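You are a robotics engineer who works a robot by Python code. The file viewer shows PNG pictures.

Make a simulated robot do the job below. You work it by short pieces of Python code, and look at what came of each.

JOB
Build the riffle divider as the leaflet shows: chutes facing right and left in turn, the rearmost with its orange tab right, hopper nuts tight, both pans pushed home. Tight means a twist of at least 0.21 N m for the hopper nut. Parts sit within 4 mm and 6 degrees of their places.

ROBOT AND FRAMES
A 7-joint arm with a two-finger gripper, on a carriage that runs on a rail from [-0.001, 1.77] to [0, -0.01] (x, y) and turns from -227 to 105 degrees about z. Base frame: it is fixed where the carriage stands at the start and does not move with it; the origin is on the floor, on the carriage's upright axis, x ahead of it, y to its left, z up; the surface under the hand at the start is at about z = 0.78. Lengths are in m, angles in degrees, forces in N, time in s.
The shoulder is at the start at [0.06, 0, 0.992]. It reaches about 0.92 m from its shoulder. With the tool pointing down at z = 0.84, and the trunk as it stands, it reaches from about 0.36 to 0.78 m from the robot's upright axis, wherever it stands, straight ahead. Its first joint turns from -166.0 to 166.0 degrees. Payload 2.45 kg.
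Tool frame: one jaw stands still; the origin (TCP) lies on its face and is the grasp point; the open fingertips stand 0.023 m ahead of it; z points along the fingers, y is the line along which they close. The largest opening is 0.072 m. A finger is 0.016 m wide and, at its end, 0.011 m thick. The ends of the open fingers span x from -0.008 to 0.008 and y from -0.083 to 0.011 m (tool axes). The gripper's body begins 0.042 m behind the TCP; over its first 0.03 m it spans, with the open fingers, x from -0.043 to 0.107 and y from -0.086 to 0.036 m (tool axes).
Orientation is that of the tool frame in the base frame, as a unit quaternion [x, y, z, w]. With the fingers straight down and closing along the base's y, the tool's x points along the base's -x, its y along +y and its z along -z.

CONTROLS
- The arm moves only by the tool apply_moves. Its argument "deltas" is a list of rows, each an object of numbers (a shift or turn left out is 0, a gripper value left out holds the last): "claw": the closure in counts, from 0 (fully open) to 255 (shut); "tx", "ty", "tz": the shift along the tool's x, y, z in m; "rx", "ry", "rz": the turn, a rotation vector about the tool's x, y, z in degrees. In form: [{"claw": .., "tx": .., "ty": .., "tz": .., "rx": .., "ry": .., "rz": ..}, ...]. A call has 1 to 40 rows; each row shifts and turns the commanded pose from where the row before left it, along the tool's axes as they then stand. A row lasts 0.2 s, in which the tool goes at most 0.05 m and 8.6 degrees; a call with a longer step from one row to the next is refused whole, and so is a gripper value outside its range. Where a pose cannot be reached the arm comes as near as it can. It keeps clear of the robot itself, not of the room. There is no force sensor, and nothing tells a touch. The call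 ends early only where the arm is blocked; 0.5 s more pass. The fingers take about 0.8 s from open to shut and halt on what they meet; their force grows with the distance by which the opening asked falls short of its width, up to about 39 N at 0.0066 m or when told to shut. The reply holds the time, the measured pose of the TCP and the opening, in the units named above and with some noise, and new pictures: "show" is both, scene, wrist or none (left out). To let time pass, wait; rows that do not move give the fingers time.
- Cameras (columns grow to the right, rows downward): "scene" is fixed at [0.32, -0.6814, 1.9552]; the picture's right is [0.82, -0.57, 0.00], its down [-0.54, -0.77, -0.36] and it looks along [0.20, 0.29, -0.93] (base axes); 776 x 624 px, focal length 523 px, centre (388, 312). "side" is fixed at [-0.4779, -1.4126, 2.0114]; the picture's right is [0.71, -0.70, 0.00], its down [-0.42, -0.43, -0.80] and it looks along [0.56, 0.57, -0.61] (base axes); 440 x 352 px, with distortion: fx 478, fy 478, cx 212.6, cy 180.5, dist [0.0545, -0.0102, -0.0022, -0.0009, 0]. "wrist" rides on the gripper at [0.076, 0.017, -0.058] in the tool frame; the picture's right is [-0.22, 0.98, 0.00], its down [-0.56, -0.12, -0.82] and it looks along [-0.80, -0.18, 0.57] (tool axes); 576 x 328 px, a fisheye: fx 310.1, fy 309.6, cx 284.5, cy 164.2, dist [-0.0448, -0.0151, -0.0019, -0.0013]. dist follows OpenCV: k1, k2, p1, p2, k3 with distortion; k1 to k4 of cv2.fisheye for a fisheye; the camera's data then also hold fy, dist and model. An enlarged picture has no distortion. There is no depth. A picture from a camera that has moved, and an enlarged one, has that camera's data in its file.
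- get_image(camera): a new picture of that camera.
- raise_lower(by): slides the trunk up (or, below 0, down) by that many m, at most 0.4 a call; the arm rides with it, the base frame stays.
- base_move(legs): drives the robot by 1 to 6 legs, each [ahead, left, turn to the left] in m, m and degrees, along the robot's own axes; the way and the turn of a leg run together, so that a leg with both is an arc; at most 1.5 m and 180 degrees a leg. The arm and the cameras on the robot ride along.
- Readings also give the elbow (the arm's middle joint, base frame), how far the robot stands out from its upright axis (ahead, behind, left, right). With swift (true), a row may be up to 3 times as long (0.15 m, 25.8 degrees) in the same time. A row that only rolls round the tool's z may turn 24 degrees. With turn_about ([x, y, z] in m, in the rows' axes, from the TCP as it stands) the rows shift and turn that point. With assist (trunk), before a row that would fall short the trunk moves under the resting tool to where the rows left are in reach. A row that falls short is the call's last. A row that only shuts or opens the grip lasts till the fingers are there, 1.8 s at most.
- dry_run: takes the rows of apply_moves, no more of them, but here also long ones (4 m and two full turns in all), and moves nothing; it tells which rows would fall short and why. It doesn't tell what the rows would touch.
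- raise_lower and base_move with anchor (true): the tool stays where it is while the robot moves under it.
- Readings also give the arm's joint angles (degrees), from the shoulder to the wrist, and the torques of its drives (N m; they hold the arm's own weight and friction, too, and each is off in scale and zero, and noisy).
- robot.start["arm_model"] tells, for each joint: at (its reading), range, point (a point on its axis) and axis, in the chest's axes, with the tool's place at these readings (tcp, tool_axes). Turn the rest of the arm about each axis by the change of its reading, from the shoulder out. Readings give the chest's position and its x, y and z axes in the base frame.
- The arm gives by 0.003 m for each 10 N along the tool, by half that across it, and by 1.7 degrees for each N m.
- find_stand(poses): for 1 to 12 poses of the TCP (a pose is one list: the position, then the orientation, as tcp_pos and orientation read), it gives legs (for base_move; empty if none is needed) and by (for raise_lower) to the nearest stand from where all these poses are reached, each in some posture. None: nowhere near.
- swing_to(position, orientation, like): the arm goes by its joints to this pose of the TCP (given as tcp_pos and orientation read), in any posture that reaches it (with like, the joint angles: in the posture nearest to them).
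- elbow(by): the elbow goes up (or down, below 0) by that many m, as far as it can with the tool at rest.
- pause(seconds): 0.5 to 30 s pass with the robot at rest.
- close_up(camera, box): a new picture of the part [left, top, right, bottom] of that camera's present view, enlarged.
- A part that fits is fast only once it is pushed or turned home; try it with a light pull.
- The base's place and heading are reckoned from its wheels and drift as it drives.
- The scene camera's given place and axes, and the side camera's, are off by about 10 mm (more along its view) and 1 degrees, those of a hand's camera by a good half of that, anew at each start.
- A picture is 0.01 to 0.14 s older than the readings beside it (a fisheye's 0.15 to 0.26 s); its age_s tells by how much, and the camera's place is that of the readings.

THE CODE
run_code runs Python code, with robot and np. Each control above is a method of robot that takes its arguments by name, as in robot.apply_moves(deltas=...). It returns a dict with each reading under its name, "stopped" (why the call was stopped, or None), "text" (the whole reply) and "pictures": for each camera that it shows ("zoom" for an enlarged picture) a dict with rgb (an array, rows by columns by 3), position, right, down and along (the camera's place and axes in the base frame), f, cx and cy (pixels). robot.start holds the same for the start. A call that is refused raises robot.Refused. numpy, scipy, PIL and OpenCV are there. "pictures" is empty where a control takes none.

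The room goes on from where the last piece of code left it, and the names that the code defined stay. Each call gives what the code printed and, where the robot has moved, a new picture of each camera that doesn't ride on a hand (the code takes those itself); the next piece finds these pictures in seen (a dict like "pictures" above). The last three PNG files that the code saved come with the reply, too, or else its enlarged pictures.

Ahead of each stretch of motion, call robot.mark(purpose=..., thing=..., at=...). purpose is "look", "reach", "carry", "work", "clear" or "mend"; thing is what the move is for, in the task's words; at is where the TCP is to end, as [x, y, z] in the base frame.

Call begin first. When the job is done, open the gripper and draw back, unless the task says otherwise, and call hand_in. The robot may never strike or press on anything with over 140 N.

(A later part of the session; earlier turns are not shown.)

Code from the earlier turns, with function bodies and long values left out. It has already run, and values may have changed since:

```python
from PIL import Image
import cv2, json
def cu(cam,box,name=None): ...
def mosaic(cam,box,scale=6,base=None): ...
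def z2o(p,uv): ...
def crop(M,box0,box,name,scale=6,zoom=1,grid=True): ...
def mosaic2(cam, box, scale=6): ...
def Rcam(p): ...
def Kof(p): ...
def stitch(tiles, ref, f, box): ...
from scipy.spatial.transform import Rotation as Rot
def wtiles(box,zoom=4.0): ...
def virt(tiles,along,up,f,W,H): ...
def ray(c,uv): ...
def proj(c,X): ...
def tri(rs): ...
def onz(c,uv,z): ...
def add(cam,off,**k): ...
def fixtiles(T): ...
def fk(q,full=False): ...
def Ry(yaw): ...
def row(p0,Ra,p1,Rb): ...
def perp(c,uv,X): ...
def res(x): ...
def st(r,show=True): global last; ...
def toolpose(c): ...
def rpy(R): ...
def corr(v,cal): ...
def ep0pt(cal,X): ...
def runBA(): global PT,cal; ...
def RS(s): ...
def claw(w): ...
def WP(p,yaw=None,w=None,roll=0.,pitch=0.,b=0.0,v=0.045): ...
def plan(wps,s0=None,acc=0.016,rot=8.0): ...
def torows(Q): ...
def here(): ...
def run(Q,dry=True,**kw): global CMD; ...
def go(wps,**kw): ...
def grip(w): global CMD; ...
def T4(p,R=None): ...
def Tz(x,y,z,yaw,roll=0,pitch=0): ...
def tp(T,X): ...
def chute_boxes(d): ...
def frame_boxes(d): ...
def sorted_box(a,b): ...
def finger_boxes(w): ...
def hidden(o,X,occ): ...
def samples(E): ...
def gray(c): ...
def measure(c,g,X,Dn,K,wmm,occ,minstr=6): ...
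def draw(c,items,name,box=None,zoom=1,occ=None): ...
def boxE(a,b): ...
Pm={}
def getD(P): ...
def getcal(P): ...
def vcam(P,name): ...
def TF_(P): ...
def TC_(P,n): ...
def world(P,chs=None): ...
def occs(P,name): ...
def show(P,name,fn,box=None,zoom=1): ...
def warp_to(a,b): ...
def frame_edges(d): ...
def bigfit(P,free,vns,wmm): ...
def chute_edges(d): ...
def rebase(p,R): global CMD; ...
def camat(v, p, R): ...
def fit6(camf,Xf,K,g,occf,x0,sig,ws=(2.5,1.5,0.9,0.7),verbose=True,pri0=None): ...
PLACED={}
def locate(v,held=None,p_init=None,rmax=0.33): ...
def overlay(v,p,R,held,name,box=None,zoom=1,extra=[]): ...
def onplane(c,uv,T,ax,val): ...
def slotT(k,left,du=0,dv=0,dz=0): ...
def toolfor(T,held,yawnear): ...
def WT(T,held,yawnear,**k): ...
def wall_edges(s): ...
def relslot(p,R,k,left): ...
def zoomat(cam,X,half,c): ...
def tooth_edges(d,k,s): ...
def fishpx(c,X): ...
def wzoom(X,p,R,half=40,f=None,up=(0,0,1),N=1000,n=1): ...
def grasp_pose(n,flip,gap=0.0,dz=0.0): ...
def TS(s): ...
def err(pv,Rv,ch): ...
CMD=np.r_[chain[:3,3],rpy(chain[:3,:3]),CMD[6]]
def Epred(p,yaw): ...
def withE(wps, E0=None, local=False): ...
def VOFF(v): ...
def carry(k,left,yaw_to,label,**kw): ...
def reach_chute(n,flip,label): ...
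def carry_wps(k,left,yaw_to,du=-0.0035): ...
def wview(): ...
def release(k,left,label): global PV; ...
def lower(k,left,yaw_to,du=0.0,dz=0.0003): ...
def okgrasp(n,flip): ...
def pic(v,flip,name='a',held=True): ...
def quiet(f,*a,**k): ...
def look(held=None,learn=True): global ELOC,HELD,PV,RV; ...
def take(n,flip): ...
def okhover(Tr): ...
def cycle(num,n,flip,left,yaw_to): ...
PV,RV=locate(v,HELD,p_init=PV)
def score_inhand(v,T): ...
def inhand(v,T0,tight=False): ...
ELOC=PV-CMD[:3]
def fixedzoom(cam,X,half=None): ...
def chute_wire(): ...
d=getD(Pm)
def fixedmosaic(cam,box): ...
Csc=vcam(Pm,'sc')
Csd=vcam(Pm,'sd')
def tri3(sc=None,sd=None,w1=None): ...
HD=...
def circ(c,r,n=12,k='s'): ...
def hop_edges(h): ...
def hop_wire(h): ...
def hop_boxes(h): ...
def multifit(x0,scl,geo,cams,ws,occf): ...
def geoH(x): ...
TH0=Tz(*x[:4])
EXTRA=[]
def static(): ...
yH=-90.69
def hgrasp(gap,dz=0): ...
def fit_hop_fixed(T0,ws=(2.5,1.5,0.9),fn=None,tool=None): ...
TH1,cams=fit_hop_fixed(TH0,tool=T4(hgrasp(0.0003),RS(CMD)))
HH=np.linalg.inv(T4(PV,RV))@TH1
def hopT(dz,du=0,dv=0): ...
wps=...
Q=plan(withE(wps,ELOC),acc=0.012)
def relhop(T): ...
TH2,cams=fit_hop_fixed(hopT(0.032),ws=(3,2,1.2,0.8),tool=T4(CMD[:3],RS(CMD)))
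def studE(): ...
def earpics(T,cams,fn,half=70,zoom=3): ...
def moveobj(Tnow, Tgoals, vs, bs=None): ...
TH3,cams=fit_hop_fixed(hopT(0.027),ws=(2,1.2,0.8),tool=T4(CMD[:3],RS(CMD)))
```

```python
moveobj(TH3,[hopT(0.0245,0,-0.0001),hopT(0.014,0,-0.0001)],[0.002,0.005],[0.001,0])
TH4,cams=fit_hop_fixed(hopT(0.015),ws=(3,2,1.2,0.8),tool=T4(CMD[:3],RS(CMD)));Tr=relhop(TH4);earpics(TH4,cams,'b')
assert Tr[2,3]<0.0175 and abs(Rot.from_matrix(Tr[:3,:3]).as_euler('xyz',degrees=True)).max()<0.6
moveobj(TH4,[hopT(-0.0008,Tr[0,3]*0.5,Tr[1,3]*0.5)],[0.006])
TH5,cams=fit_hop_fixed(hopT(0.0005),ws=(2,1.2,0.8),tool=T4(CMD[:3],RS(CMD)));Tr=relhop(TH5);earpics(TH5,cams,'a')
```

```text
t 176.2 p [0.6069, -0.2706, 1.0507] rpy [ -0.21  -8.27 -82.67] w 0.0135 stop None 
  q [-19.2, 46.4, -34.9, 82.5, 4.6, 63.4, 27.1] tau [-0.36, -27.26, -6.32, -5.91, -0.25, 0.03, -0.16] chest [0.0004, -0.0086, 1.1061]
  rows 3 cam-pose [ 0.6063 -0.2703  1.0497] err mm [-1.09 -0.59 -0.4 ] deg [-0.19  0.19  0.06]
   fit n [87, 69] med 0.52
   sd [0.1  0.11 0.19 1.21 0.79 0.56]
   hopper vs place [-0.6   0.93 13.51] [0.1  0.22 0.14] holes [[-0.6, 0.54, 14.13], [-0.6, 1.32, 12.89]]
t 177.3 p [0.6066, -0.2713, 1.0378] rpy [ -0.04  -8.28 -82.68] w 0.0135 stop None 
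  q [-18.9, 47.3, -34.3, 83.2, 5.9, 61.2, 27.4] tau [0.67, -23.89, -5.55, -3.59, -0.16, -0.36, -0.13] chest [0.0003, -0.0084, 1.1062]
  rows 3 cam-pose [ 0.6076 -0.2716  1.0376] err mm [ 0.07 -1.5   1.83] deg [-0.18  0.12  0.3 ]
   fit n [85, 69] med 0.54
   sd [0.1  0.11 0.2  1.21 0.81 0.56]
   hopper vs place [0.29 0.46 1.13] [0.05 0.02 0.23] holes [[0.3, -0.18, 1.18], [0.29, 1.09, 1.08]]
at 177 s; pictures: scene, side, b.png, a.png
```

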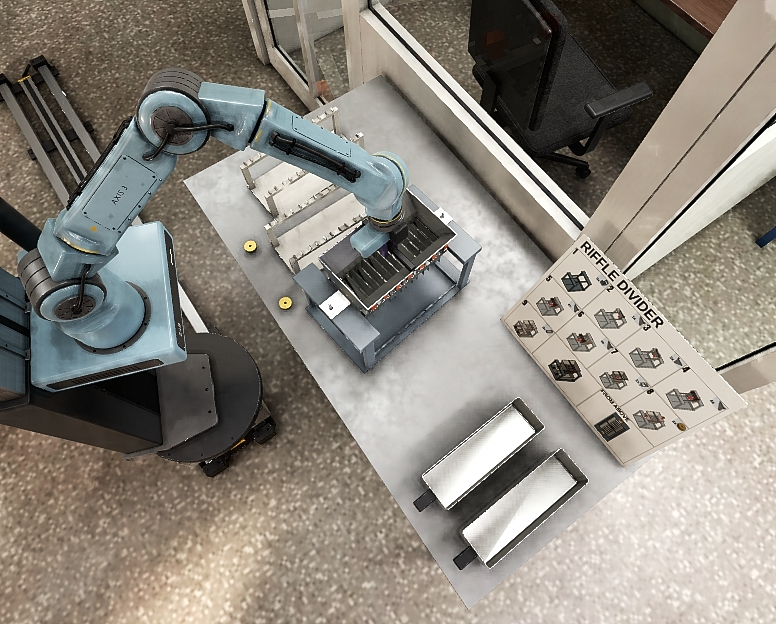

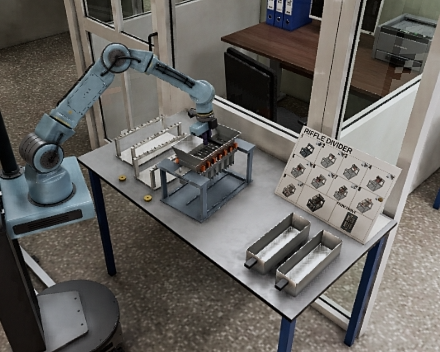

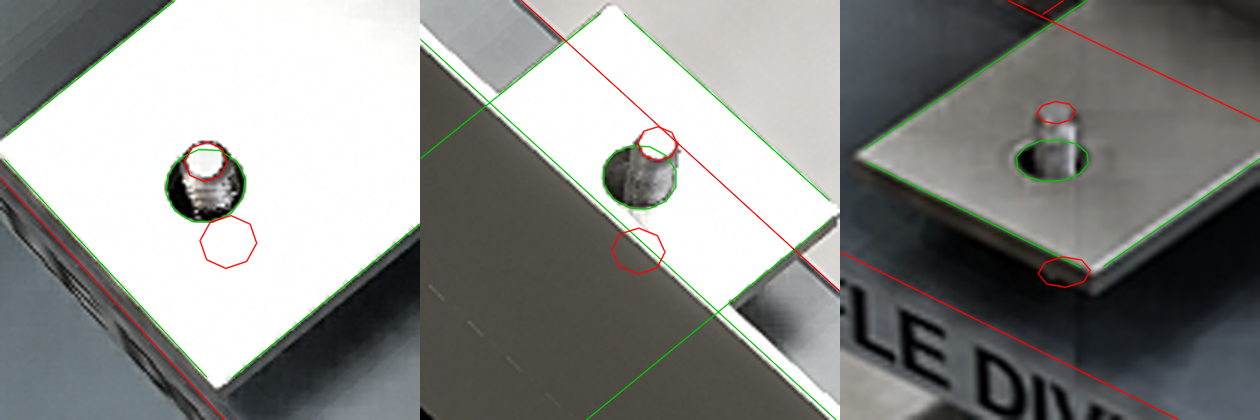

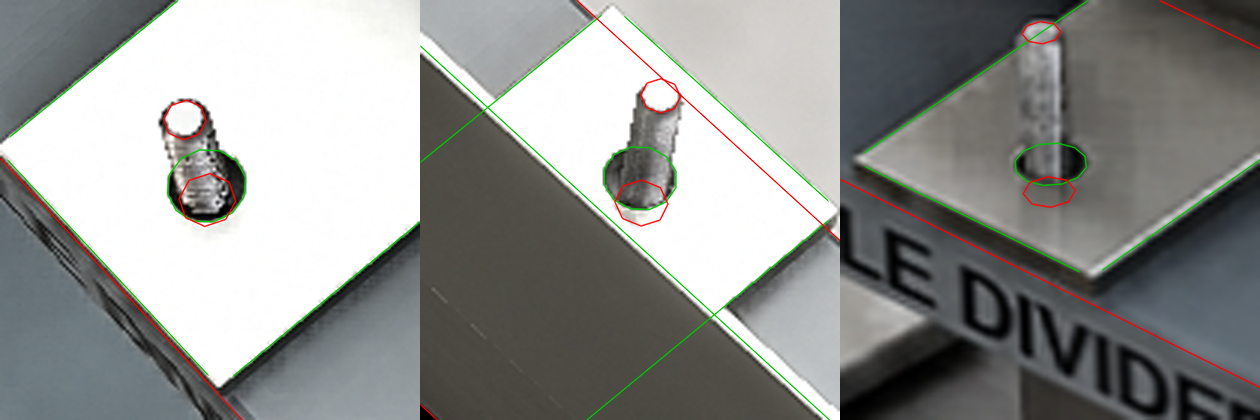

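```python
THP=TH5.copy()
def nut_edges(r,h,c):
    # top rim, hole, and the near half of the bottom rim
    E=circ([0,0,0],r,24)+circ([0,0,0],0.003,8)
    return E
def geoN(x):
    Xs=[];Ds=[];Ks=[]
    for i in(0,1):
        E=circ([x[2*i],x[2*i+1],x[4]],x[5],24)+circ([x[2*i],x[2*i+1],x[4]],x[6],8)+circ([x[2*i],x[2*i+1],x[4]-x[7]],x[5],24)
        X,Dn,K=samples(E);Xs.append(X);Ds.append(Dn);Ks.append(K)
    return np.vstack(Xs),np.vstack(Ds),np.concatenate(Ks)
def cylbox(r,z0,z1): 
    return [([-r*np.cos(a),-r*np.sin(a),z0],[r*np.cos(a),r*np.sin(a),z1]) for a in np.radians([12,28,45,62,78])]
xn,sd=multifit([0.3823,-0.1503,0.3891,0.033,0.795,0.0152,0.003,0.014],np.full(8,0.002),geoN,[Csc,Csd],(1.5,1.0,0.8),lambda x:[(T4([x[2*i],x[2*i+1],x[4]]),cylbox(x[5]-0.0008,-x[7]+0.001,-0.0003)) for i in(0,1)])
print(xn,sd)
ims=[]
for c,hf in((Csc,70),(Csd,42)):
  for i in(0,1):
    P_=[xn[2*i],xn[2*i+1],xn[4]];u=proj(c,np.array(P_)).astype(int)
    E=circ(P_,xn[5],24)+circ(P_,xn[6],12)+circ(np.array(P_)-[0,0,xn[7]],xn[5],24)
    ims.append(cv2.resize(draw(c,[(np.eye(4),E,(255,0,0))],None,[u[0]-hf,u[1]-hf,u[0]+hf,u[1]+hf],300/2/hf),(300,300)))
Image.fromarray(np.hstack(ims)).save('a.png')
def dry(wps,s0=None):
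    S=[CMD]+[np.r_[k['p'],k['roll'],k['pitch'],k['yaw'],CMD[6]] for k in wps];return robot.dry_run(deltas=torows(np.array(S)))['text']
print(dry([WP([0.6,-0.27,1.12],yaw=-83),WP([0.39,0.048,1.0],yaw=0),WP([0.39,0.048,0.808],yaw=0),WP([0.39,0.048,1.05],yaw=0),WP([0.442,-0.292,1.03],yaw=110)]+[WP(np.array([0.442,-0.292,1.0])+Ry(a)@[0,0.015,0],yaw=a) for a in range(120,-230,-30)]))
```

```text
fit n [92, 89] med 0.22
[ 0.3823 -0.1503  0.3891  0.0335  0.7952  0.015   0.0032  0.0162] [0.0001 0.0002 0.0001 0.0002 0.0002 0.0001 0.0001 0.0003]
every row is in reach
at 177 s; pictures: scene, side, a.png
```

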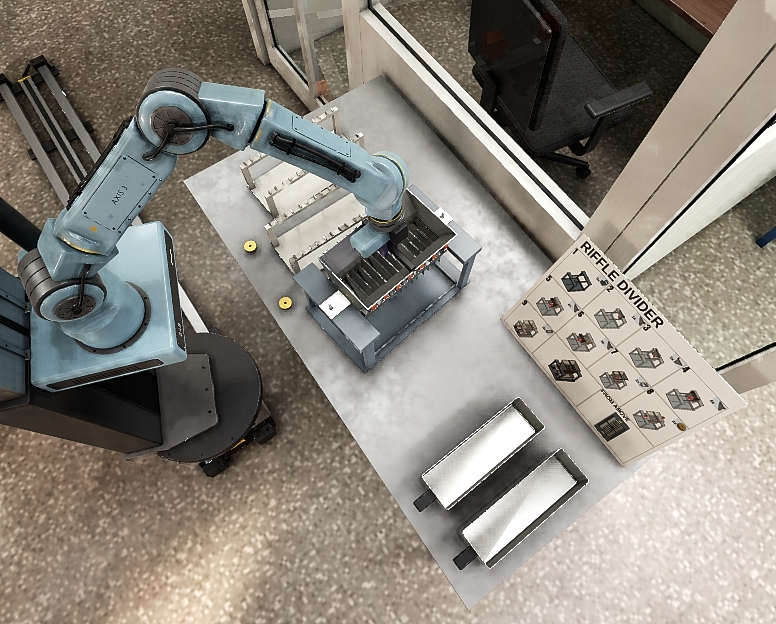

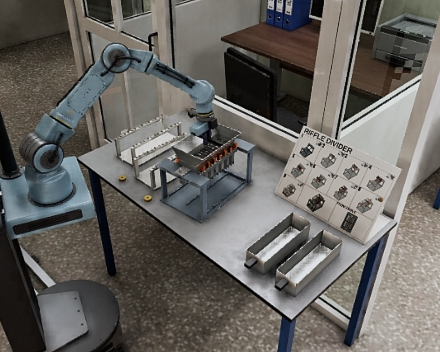

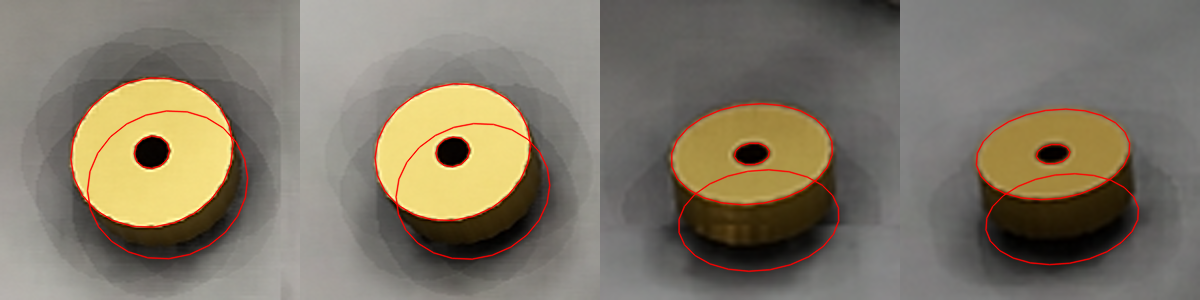

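```python
NE=circ([0,0,0],0.015,24)+circ([0,0,0],0.0032,10)
NB=cylbox(0.0142,-0.0095,-0.0003)
TN2=T4([0.3891,0.0335,0.7952]);TN1=T4([0.3823,-0.1503,0.7952])
PLACED_ALL=dict(PLACED);PLACED.clear()
HOPX=(THP,hop_edges(HD),hop_boxes(HD))
EXTRA[:]=[HOPX,(TN2,NE,NB),(TN1,NE,NB)]
PV=(TH5@np.linalg.inv(HH))[:3,3];ELOC=PV-CMD[:3];RV=RS(CMD);print(ELOC)
robot.mark(purpose='clear',thing='hopper',at=[float(PV[0]),float(PV[1]),1.1])
grip(0.03)
def ngrasp(T,yaw,gap=0,dz=0,pitch=0,depth=0.008):
    R=RS(np.r_[0,0,0,0,pitch,yaw]);return T[:3,3]+[0,0,-depth+dz]+R@[0,0.015+gap,-0.023]
away=RV@[0,0.004,0]
wps=[WP(PV+away+[0,0,0.012],pitch=-8,v=0.015,b=0.004),WP([PV[0]+away[0],PV[1],1.10],pitch=-8,b=0.025),WP([0.42,-0.02,1.08],yaw=-8,w=0.046,b=0.06),WP(ngrasp(TN2,0,0.008,0.12),yaw=0,b=0.03),WP(ngrasp(TN2,0,0.008,0.04),b=0.01),WP(ngrasp(TN2,0,0.008,0.008),v=0.02)]
robot.mark(purpose='reach',thing='hopper nut (front)',at=[float(a) for a in ngrasp(TN2,0)])
go(withE(wps,ELOC));v=look();print((PV-ngrasp(TN2,0))*1000)
overlay(v,PV,RV,None,'a',[700,400,1700,1200],0.7,extra=[(TN2,NE+circ([0,0,-0.01],0.015,24),(0,255,0))]);
```

```text
[ 0.0008 -0.0001  0.0025]
t 177.8 p [0.6074, -0.2709, 1.0343] rpy [ -0.04  -8.28 -82.68] w 0.0297 stop None 
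  q [-18.9, 47.4, -34.2, 83.3, 6.0, 60.9, 27.4] tau [-0.31, -25.23, -5.36, -4.36, -0.13, -0.04, -0.11] chest [0.0002, -0.0085, 1.1061]
t 182.1 p [0.3887, 0.0567, 0.8187] rpy [ 0.    0.   -0.23] w 0.0459 stop None 
  q [-33.1, 52.1, 2.1, 134.5, 16.1, -7.9, 2.0] tau [-0.17, -19.44, 0.61, -0.2, 0.18, -0.03, -0.06] chest [-0.0004, -0.0077, 1.1072]
  rows 19 cam-pose [0.3907 0.0566 0.8169] err mm [-0.27 -1.8  -0.02] deg [ 0.06  0.06 -0.04]
   fit n 34 med 0.08 sd [0.32 0.18 0.36 2.88 2.89 3.  ]
   vis [0.3899 0.0568 0.8201] [ 0.06  0.01 -0.18] | cam-vis [ 0.8  -0.16 -3.2 ] [-0.   -0.   -0.01] read-vis [-1.24 -0.08 -1.37] [-0.06 -0.01 -0.05] cmd-vis [ 1.07  1.64 -3.18] [-0.06 -0.06  0.04]
   E [-1.07 -1.64  3.18] pred [-1.92 -1.92  1.3 ]
[0.8372 8.2788 9.8712]
at 182 s; pictures: scene, side, a.png
```

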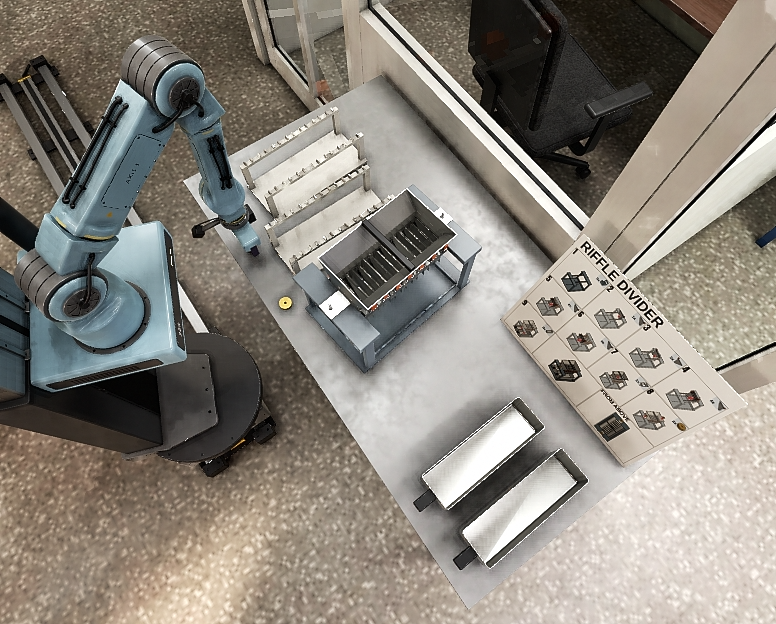

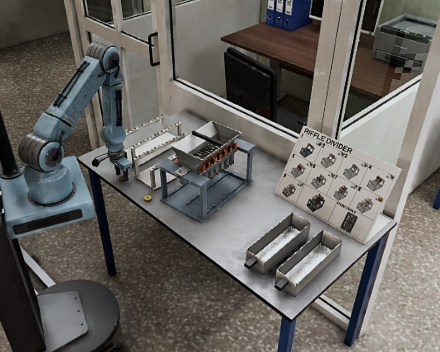

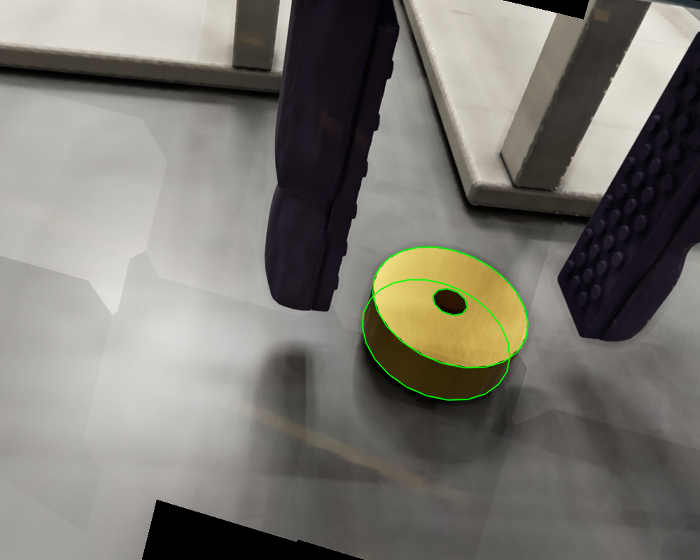

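```python
go(withE([WP(ngrasp(TN2,0,0.002,0.001),yaw=0,v=0.008,b=0.002),WP(ngrasp(TN2,0,0.0),v=0.005,w=0.036)],ELOC))
r=grip(0.0)
def nut_inhand(v,T0,sig=(.0015,.001,.0015,.02,.02)):
    c=camat(v,np.zeros(3),np.eye(3));X,Dn,K=samples(NE+circ([0,0,-0.01],0.015,24))
    def TT(x): return T4(T0[:3,3]+x[:3],T0[:3,:3]@Rot.from_rotvec([x[3],x[4],0]).as_matrix())
    fb=[([-.0085,0,-.045],[.0085,.015,.0235]),([-.0085,-v['wd']-.015,-.045],[.0085,-v['wd'],.0235])]
    x,sd=fit6(lambda x:c,lambda x:(tp(TT(x),X),Dn@TT(x)[:3,:3].T),K,gray(v['cam']),lambda x:[(np.eye(4),fb),(TT(x),NB)],np.zeros(5),np.array(sig),ws=(3,2,1.2,0.8))
    T=TT(x);print('   nut in hand',(T[:3,3]*1000).round(2),'tilt',np.degrees(x[3:]).round(2));return T
v=wview();HN=nut_inhand(v,np.linalg.inv(T4(ngrasp(TN2,0),Ry(0)))@TN2)
EXTRA[:]=[HOPX,(TN1,NE,NB)]
SF=tp(TF_(Pm),[-0.1598,0,0.0243]);SR=tp(TF_(Pm),[0.1598,0,0.0243]);print(SF,SR)
def nutTCP(top,yaw,pitch=0): return np.array(top)-RS(np.r_[0,0,0,0,pitch,yaw])@HN[:3,3]
PV=CMD[:3]+ELOC
wps=[WP(PV+[0,0,0.02],v=0.02,b=0.008),WP([PV[0],PV[1]-0.01,1.02],yaw=30,b=0.07),WP([0.40,-0.2,1.07],yaw=85,b=0.04),WP(nutTCP(SF+[0,0,0.055],110),yaw=110,b=0.015),WP(nutTCP(SF+[0,0,0.021],110),v=0.015)]
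robot.mark(purpose='carry',thing='hopper nut (front)',at=[float(a) for a in nutTCP(SF+[0,0,0.01],110)])
go(withE(wps,ELOC))
v=look();HN=nut_inhand(v,HN,sig=(.0005,.0005,.0005,.01,.01));TN=T4(PV,RV)@HN;print('nut top - stud top',(TN[:3,3]-SF)*1000)
a=overlay(v,PV,RV,None,None,[800,450,1600,1150],0.8,extra=[(TN,NE+circ([0,0,-0.01],0.015,24),(0,255,0)),(TF_(Pm),studE(),(255,0,0)),(THP,hop_edges(HD),(0,255,0))])
cs=fixedzoom('side',SF,20);b=draw(cs,[(TN,NE+circ([0,0,-0.01],0.015,24),(0,255,0)),(TF_(Pm),studE(),(255,0,0))],None,None,560/cs['rgb'].shape[0])
Image.fromarray(np.hstack([a,b[:560]])).save('a.png')
```

```text
t 183.1 p [0.3897, 0.0479, 0.8074] rpy [ 0.    0.   -0.23] w 0.0358 stop None 
  q [-31.6, 53.9, 2.4, 134.3, 15.6, -9.6, 1.9] tau [-0.41, -21.13, 0.36, 0.07, 0.11, 0.1, -0.09] chest [-0.0002, -0.0077, 1.1071]
  rows 2 cam-pose [0.3896 0.0487 0.8082] err mm [-0.56 -1.45  1.19] deg [-0.02  0.03  0.03]
t 183.9 p [0.3897, 0.0479, 0.8074] rpy [ 0.    0.   -0.23] w 0.0285 stop None 
  q [-31.6, 53.9, 2.4, 134.3, 15.6, -9.6, 2.0] tau [0.16, -20.7, 0.93, 0.19, 0.07, 0.06, -0.12] chest [-0.0002, -0.0077, 1.1071]
   fit n 38 med 0.17 sd [0.35 0.17 0.37 9.72 8.2 ]
   nut in hand [ -0.01 -14.62  13.89] tilt [-0.12 -0.07]
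[ 0.4424 -0.292   0.9861] [ 0.7594 -0.2513  0.9861]
t 188.0 p [0.4289, -0.2979, 1.0198] rpy [  0.15   0.39 109.63] w 0.0285 stop None 
  q [25.7, 30.6, 14.0, 113.7, -23.4, 42.8, -145.1] tau [-0.37, -20.22, 2.02, -4.09, 0.21, -0.08, -0.05] chest [-0.0003, -0.0075, 1.1073]
  rows 18 cam-pose [ 0.4291 -0.2967  1.0192] err mm [ 0.3  -0.17  1.17] deg [-0.43 -0.12 -0.13]
   fit n 40 med 0.46 sd [0.13 0.19 0.18 2.13 1.79 2.6 ]
   vis [ 0.43   -0.2979  1.0216] [ -0.15   0.39 109.8 ] | cam-vis [-0.94  1.21 -2.46] [-0.07  0.17 -0.08] read-vis [-1.11  0.01 -1.83] [-0.1   0.28 -0.18] cmd-vis [-1.24  1.38 -3.63] [0.36 0.29 0.06]
   E [ 1.24 -1.38  3.63] pred [-0.15 -0.45  3.03]
   fit n 36 med 0.22 sd [0.26 0.14 0.26 7.64 6.38]
   nut in hand [ -0.03 -14.44  13.89] tilt [ 0.04 -0.03]
nut top - stud top [ 1.2941 -1.1119 21.6328]
at 188 s; pictures: scene, side, a.png
```

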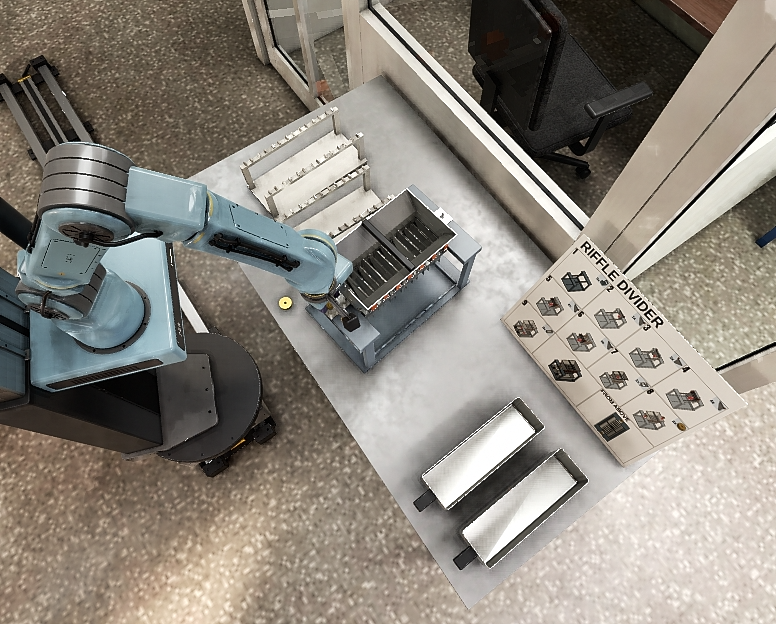

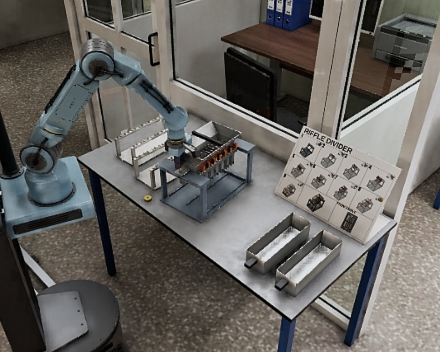

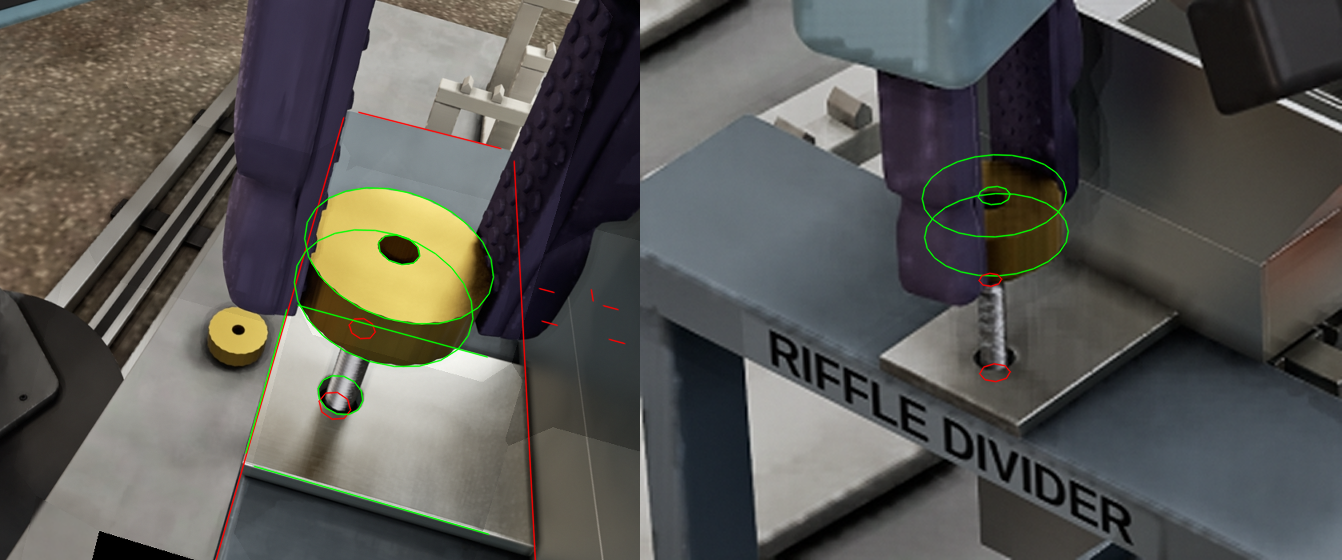

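```python
def nut_joint(v,T0,stud,sig=0.003):
    # nut position from wrist + fixed cameras
    tool=T4(PV,RV);wd=v['wd']
    fb=[([-.0095,0,-.045],[.0095,.015,.0245]),([-.0095,-wd-.015,-.045],[.0095,-wd,.0245]),([-.025,-.088,-.085],[.025,.03,-.041]),([-.05,-.05,-.3],[.05,.05,-.075]),([0.07,-0.005,-.095],[.115,.04,-.042]),([0.03,0,-.11],[.09,.025,-.07])]
    cams=[]
    for cam,hf in(('scene',None),('side',None)):
        c=fixedzoom(cam,stud,hf);c['occ']=[(tool,fb),(THP,hop_boxes(HD))];cams.append(c)
    cw=camat(v,PV,RV);cw['occ']=[(tool,fb[:2])]
    X,Dn,K=samples(NE+circ([0,0,-0.01],0.015,24));Rn=np.eye(3)
    x,sd=multifit(T0[:3,3],np.full(3,sig),lambda x:(X+x,Dn,K),cams+[cw],(2,1.2,0.8),lambda x:[(T4(x),NB)])
    print('   nut top - stud top',((x-stud)*1000).round(2),'sd',(sd*1000).round(2));return T4(x),cams
def nutpics(TN,cams,fn,v=None):
    ims=[];it=[(TN,NE+circ([0,0,-0.01],0.015,24),(0,255,0)),(TF_(Pm),studE(),(255,0,0))]
    for c,hf in zip(cams+([camat(v,PV,RV)] if v else []),(90,55,250)):
        u=proj(c,TN[:3,3]-[0,0,0.01]).astype(int);ims.append(cv2.resize(draw(c,it,None,[max(0,u[0]-hf),max(0,u[1]-hf),u[0]+hf,u[1]+hf],420/2/hf),(420,420)))
    Image.fromarray(np.hstack(ims)).save(fn+'.png')
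TNj,cams=nut_joint(v,TN,SF);nutpics(TNj,cams,'a',v)
```

```text
fit n [0, 19, 35] med 0.51
   nut top - stud top [ 1.25 -0.51 21.02] sd [0.1  0.32 0.32]
at 188 s; pictures: a.png
```

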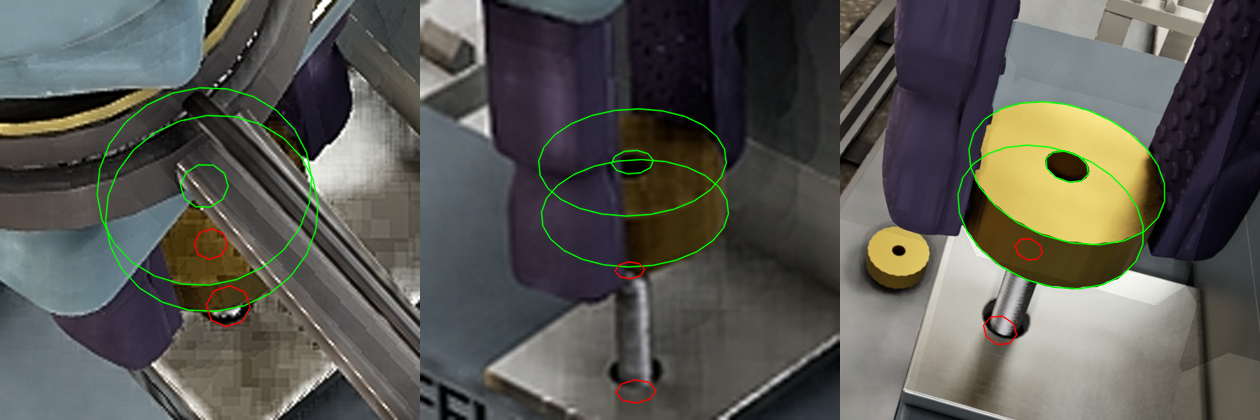

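```python
def shift(dps,vs,**kw):
    wps=[WP(CMD[:3]+np.array(dp),yaw=CMD[5],roll=CMD[3],pitch=CMD[4],v=v_,b=0.001) for dp,v_ in zip(dps,vs)];return go(wps,**kw)
def nutlook(stud,fn='a',refit=True):
    global HN,TN
    v=quiet(look,None,False)
    if refit: HN=nut_inhand(v,HN,sig=(.0005,.0005,.0005,.015,.015))
    TN=T4(PV,RV)@HN;print('   wrist: nut top - stud top',((TN[:3,3]-stud)*1000).round(2),'tilt',np.degrees(np.arcsin(TN[:2,2])).round(2))
    Tj,cams=nut_joint(v,TN,stud);nutpics(TN,cams,fn,v);return v
shift([[-0.0011,0.0007,-0.004],[-0.0011,0.0007,-0.0105]],[0.004,0.003])
v=nutlook(SF)
```

```text
t 189.0 p [0.4263, -0.298, 1.0086] rpy [  0.06   0.32 109.79] w 0.0285 stop None 
  q [25.5, 31.7, 13.6, 114.4, -23.4, 40.8, -144.1] tau [0.21, -20.24, 2.33, -4.06, 0.18, -0.1, -0.17] chest [-0.0001, -0.0077, 1.1073]
  rows 4 cam-pose [ 0.4262 -0.2982  1.0085] err mm [-1.48 -2.38  0.99] deg [-0.36 -0.01 -0.23]
   E [ 1.05 -0.86  3.23] pred [ 0.52 -0.97  3.29]
   fit n 36 med 0.22 sd [0.26 0.14 0.27 9.26 7.22]
   nut in hand [ -0.03 -14.44  13.87] tilt [0.04 0.01]
   wrist: nut top - stud top [-0.05  0.08 10.69] tilt [-0.04  0.24]
   fit n [0, 14, 35] med 0.39
   nut top - stud top [-0.06  0.39 10.37] sd [0.09 0.33 0.31]
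at 189 s; pictures: scene, side, a.png
```

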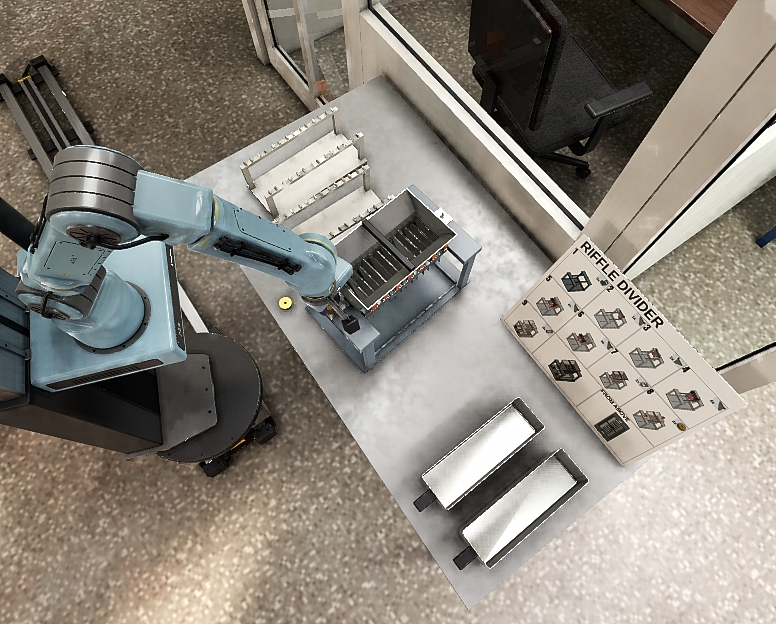

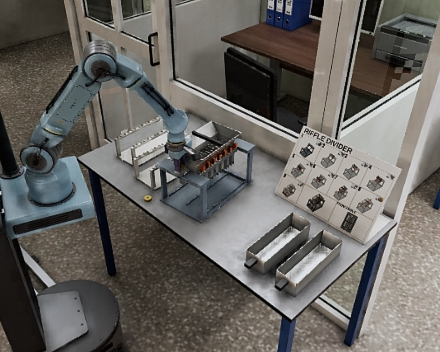

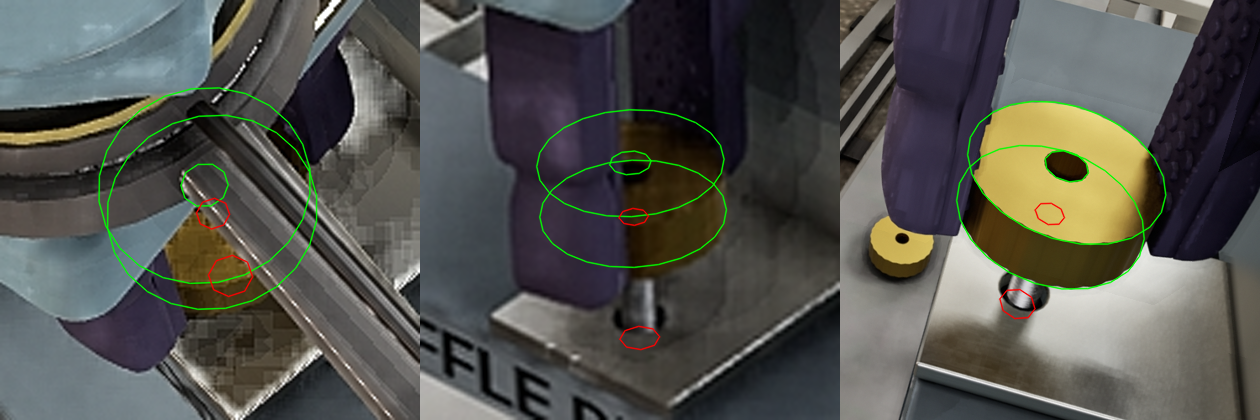

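```python
shift([[0,0,-0.005]],[0.003])
v=nutlook(SF)
```

```text
t 189.7 p [0.4266, -0.2967, 1.0037] rpy [  0.15   0.39 109.63] w 0.0285 stop None 
  q [25.4, 32.2, 13.5, 114.7, -23.4, 39.7, -143.5] tau [0.09, -19.85, 1.45, -3.31, 0.02, 0.31, -0.12] chest [0.0, -0.0078, 1.1073]
  rows 2 cam-pose [ 0.4262 -0.2967  1.0022] err mm [-1.46 -0.83 -0.27] deg [-0.38 -0.15 -0.06]
   E [ 0.99 -0.3   2.98] pred [ 0.51 -0.98  3.26]
   fit n 36 med 0.23 sd [0.27 0.14 0.27 9.24 7.21]
   nut in hand [  0.01 -14.43  13.84] tilt [ 0.02 -0.  ]
   wrist: nut top - stud top [-0.09  0.64  5.49] tilt [-0.11  0.24]
   fit n [0, 11, 35] med 0.35
   nut top - stud top [-0.09  0.91  5.22] sd [0.09 0.33 0.31]
at 190 s; pictures: scene, side, a.png
```

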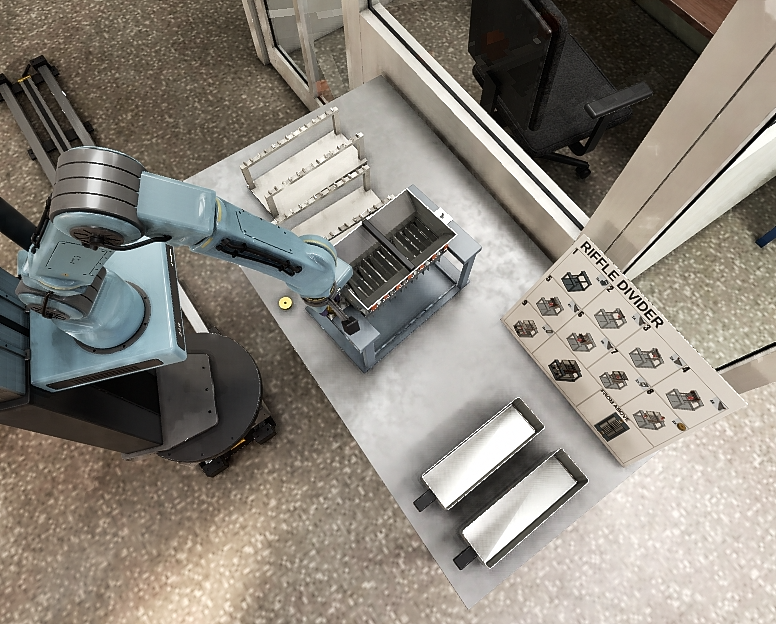

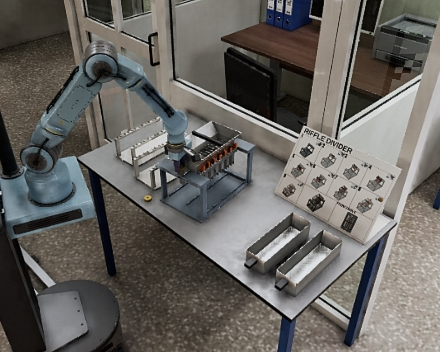

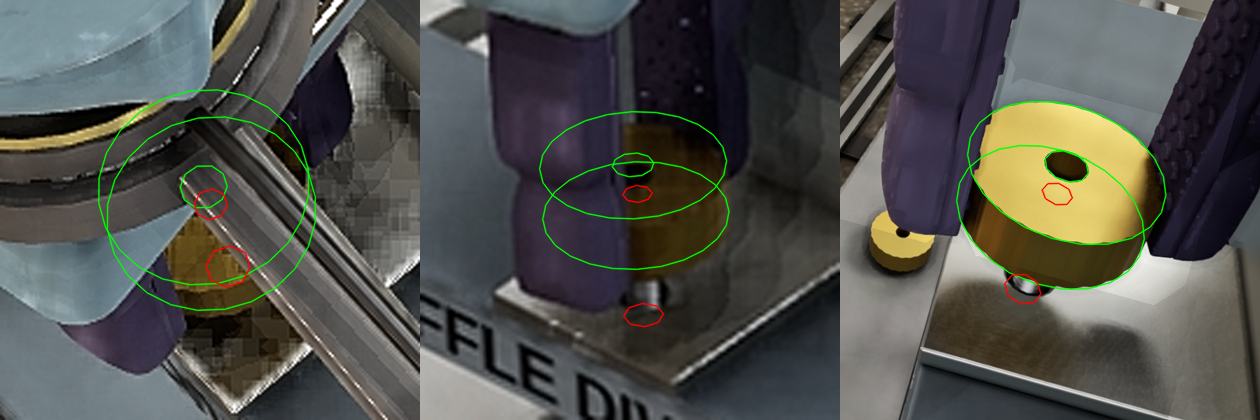

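```python
shift([[0,-0.0002,-0.005]],[0.003])
v=nutlook(SF)
```

```text
t 190.4 p [0.4283, -0.2978, 0.9983] rpy [ -0.01   0.41 109.7 ] w 0.0285 stop None 
  q [25.3, 32.7, 13.3, 114.7, -23.5, 39.2, -143.2] tau [0.87, -21.19, 1.75, -3.46, 0.07, 0.15, -0.09] chest [0.0, -0.0077, 1.1073]
  rows 2 cam-pose [ 0.4275 -0.2973  0.9992] err mm [-0.13 -1.25  1.73] deg [-0.32 -0.03 -0.17]
   E [ 1.67 -0.06  3.04] pred [ 0.5  -1.    3.24]
   fit n 35 med 0.19 sd [0.28 0.14 0.28 9.51 7.36]
   nut in hand [  0.06 -14.42  13.81] tilt [0.02 0.03]
   wrist: nut top - stud top [0.58 0.62 0.57] tilt [-0.    0.22]
   fit n [0, 11, 35] med 0.43
   nut top - stud top [0.57 0.64 0.52] sd [0.09 0.34 0.32]
at 190 s; pictures: scene, side, a.png
```

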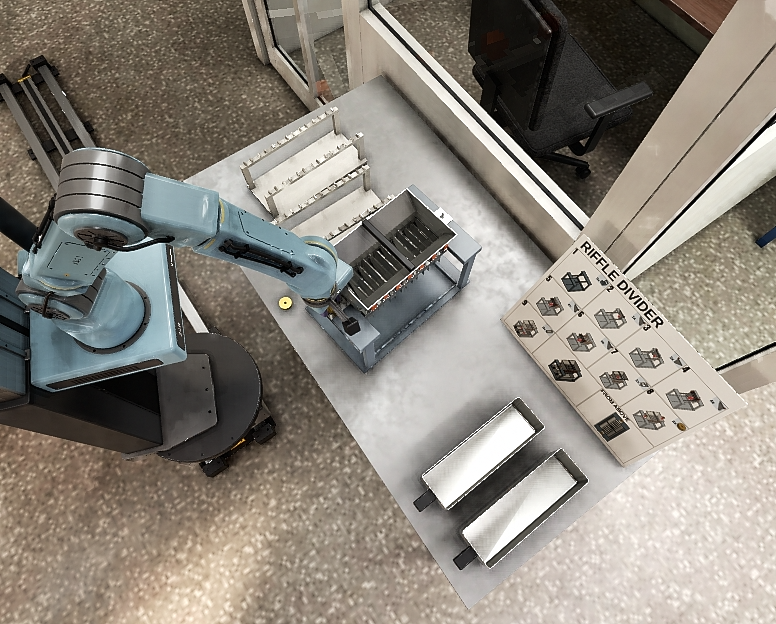

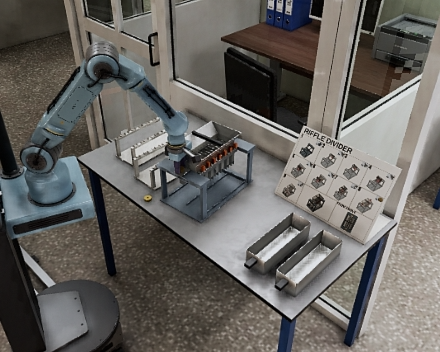

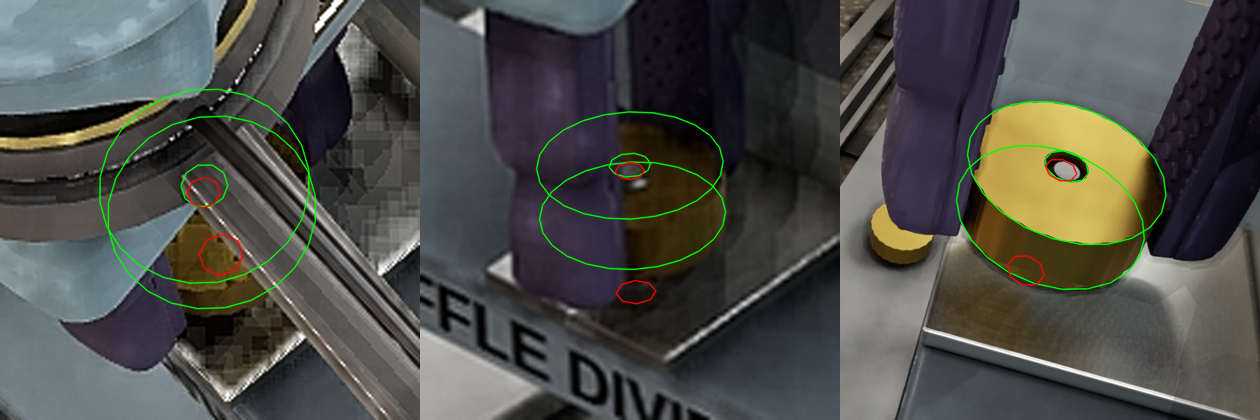

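```python
shift([[-0.0004,-0.0002,-0.004]],[0.003])
v=nutlook(SF)
```

```text
t 191.1 p [0.4283, -0.2979, 0.9982] rpy [ -0.07   0.09 109.79] w 0.0285 stop None 
  q [25.5, 32.9, 13.5, 114.6, -23.4, 39.1, -143.4] tau [1.34, -15.64, 0.43, -1.82, -0.01, 0.34, -0.05] chest [-0.0004, -0.0074, 1.1075]
  rows 2 cam-pose [ 0.428  -0.2973  0.9985] err mm [ 0.74 -1.04  4.97] deg [-0.27 -0.19  0.04]
   E [2.36 0.1  5.59] pred [ 0.49 -1.02  3.23]
   fit n 35 med 0.32 sd [0.27 0.14 0.28 9.71 7.52]
   nut in hand [  0.19 -14.33  14.14] tilt [-0.01 -0.17]
   wrist: nut top - stud top [ 0.85  0.46 -1.18] tilt [-0.09  0.03]
   fit n [0, 11, 33] med 0.25
   nut top - stud top [ 0.82  0.32 -1.08] sd [0.09 0.31 0.3 ]
at 191 s; pictures: scene, side, a.png
```

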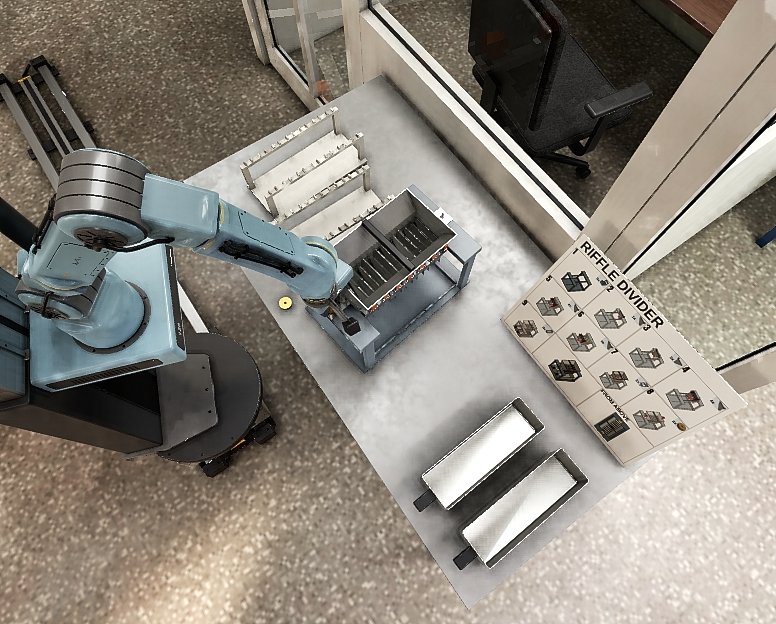

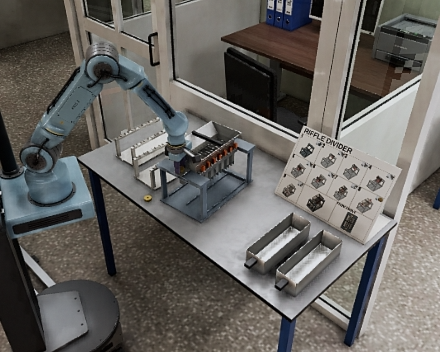

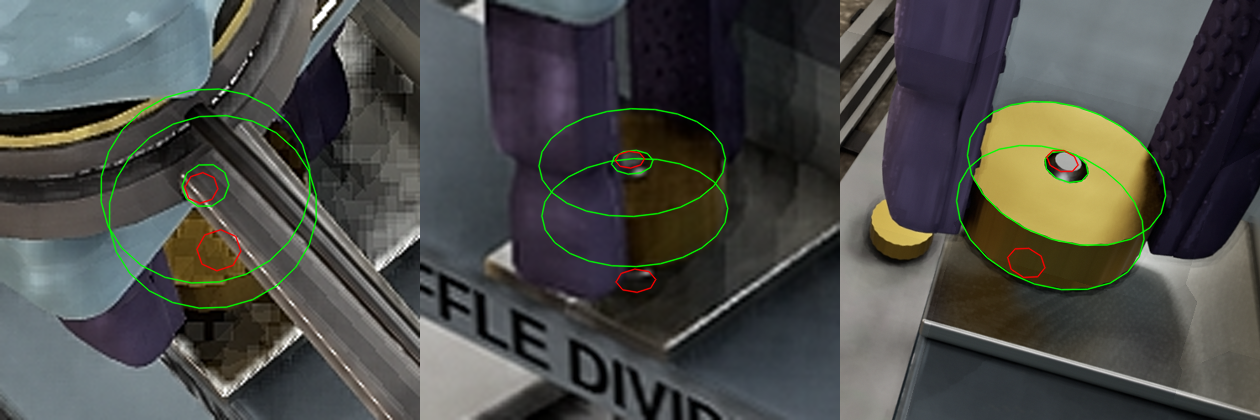

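```python
robot.mark(purpose='work',thing='hopper nut (front)',at=[float(a) for a in nutTCP(SF+[0,0,-0.005],-210)])
NC=np.array([0,-0.0144,0.014])
def spin(deg,step=18,ease=True,pre=None,claw_w=None):
    # deg>0: clockwise from above; turn about the nut's axis
    global CMD
    n=int(np.ceil(abs(deg)/step))+(1 if ease and abs(deg)>2*step else 0);w=np.ones(n)
    if ease and n>2: w[0]=w[-1]=0.5
    rows=[{'rz':float(a)} for a in w/w.sum()*deg]
    if claw_w is not None: rows[0]['claw']=claw(claw_w);CMD[6]=claw_w
    t=robot.dry_run(deltas=rows,turn_about=list(map(float,NC)))['text'];assert 'every row' in t,t
    r=st(robot.apply_moves(deltas=rows,turn_about=list(map(float,NC))))
    T=TS(CMD)@T4(NC)@Tz(0,0,0,deg)@T4(-NC);e=rpy(T[:3,:3]);e[2]=CMD[5]-deg+((e[2]-CMD[5]+deg+180)%360-180);CMD=np.r_[T[:3,3],e,CMD[6]]
    if r['stopped']: print(r['text']);raise Exception('stopped')
    return r
print(CMD,tp(TS(CMD),NC)-SF)
s=CMD.copy();s[:3]+=[0.0004,0,0.0017];s[3:5]=[0,-0.05];s[6]=0.027
run(np.array([CMD,s]))
spin(160)
v=nutlook(SF)
```

```text
[  0.4273  -0.2962   0.9935   0.      -0.05   109.86     0.    ] [-0.0015  0.0006 -0.0066]
t 191.8 p [0.4292, -0.2978, 0.9969] rpy [ -0.09  -0.07 109.79] w 0.0287 stop None 
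  q [25.7, 33.0, 13.7, 114.4, -23.4, 39.6, -143.7] tau [-0.08, -17.9, 1.93, -3.22, 0.08, -0.05, -0.07] chest [-0.0004, -0.0075, 1.1073]
  rows 1 cam-pose [ 0.4272 -0.2969  0.9967] err mm [-0.49 -0.64  1.5 ] deg [0.02 0.06 0.03]
Traceback (most recent call last):
  File "code63", line 19, in <module>
    spin(160)
    ~~~~^^^^^
  File "code63", line 12, in spin
    r=st(robot.apply_moves(deltas=rows,turn_about=list(map(float,NC))))
         ~~~~~~~~~~~~~~~~~^^^^^^^^^^^^^^^^^^^^^^^^^^^^^^^^^^^^^^^^^^^^
Refused: row 1 steps farther than a row can; nothing moved
at 192 s; pictures: scene, side
```

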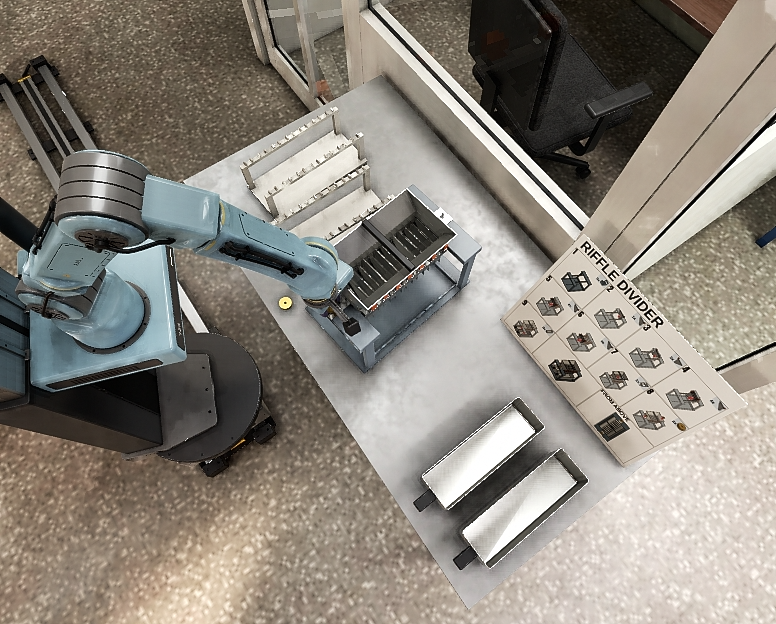

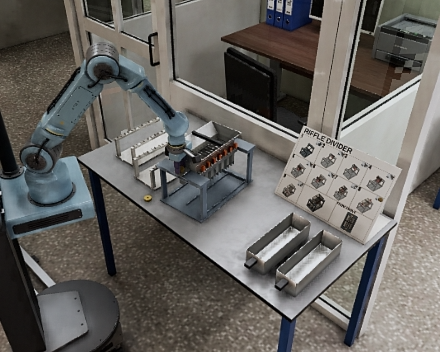

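```python
def arcQ(c,yaw0,yaw1,z0,z1,pitch=0,step=8.4,nc=None,c1=None):
    nc=NC if nc is None else nc;n=int(np.ceil(abs(yaw1-yaw0)/step));Q=[]
    for t in np.linspace(0,1,n+1)[1:]:
        s=np.r_[0,0,0,0,pitch-0.05,yaw0+(yaw1-yaw0)*t,CMD[6]];cc=np.array(c[:2]) if c1 is None else np.array(c[:2])*(1-t)+np.array(c1[:2])*t
        s[:3]=np.r_[cc,z0+(z1-z0)*t]-RS(s)@nc;Q.append(s)
    return np.array([CMD]+Q)
c0=tp(TS(CMD),NC);print(c0-SF)
run(arcQ(c0,CMD[5],CMD[5]-160,c0[2],c0[2]-0.0004,c1=SF+[-0.0005,0.0006,0]))
v=nutlook(SF)
```

```text
[-0.0011  0.0006 -0.0049]
t 196.2 p [0.4533, -0.2839, 0.9974] rpy [ -0.27  -0.51 -50.05] w 0.0287 stop None 
  q [-10.9, 37.1, -31.2, 112.1, 17.9, 44.7, -20.7] tau [-0.71, -18.69, -3.78, -3.23, 0.01, 0.36, -0.01] chest [0.0002, -0.0079, 1.1053]
  rows 20 cam-pose [ 0.4518 -0.284   0.9972] err mm [-1.13 -1.88  2.44] deg [-0.32  0.01  0.13]
   E [ 0.6  -1.1   2.89] pred [ 0.42 -0.94  2.28]
   fit n 38 med 0.2 sd [0.26 0.13 0.27 9.01 7.25]
   nut in hand [ -0.65 -14.66  13.39] tilt [0.21 0.56]
   wrist: nut top - stud top [ 0.37 -1.26 -1.82] tilt [-0.13  0.01]
   fit n [4, 12, 36] med 0.62
   nut top - stud top [ 0.16 -0.62 -1.18] sd [0.1  0.2  0.19]
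at 196 s; pictures: scene, side, a.png
```

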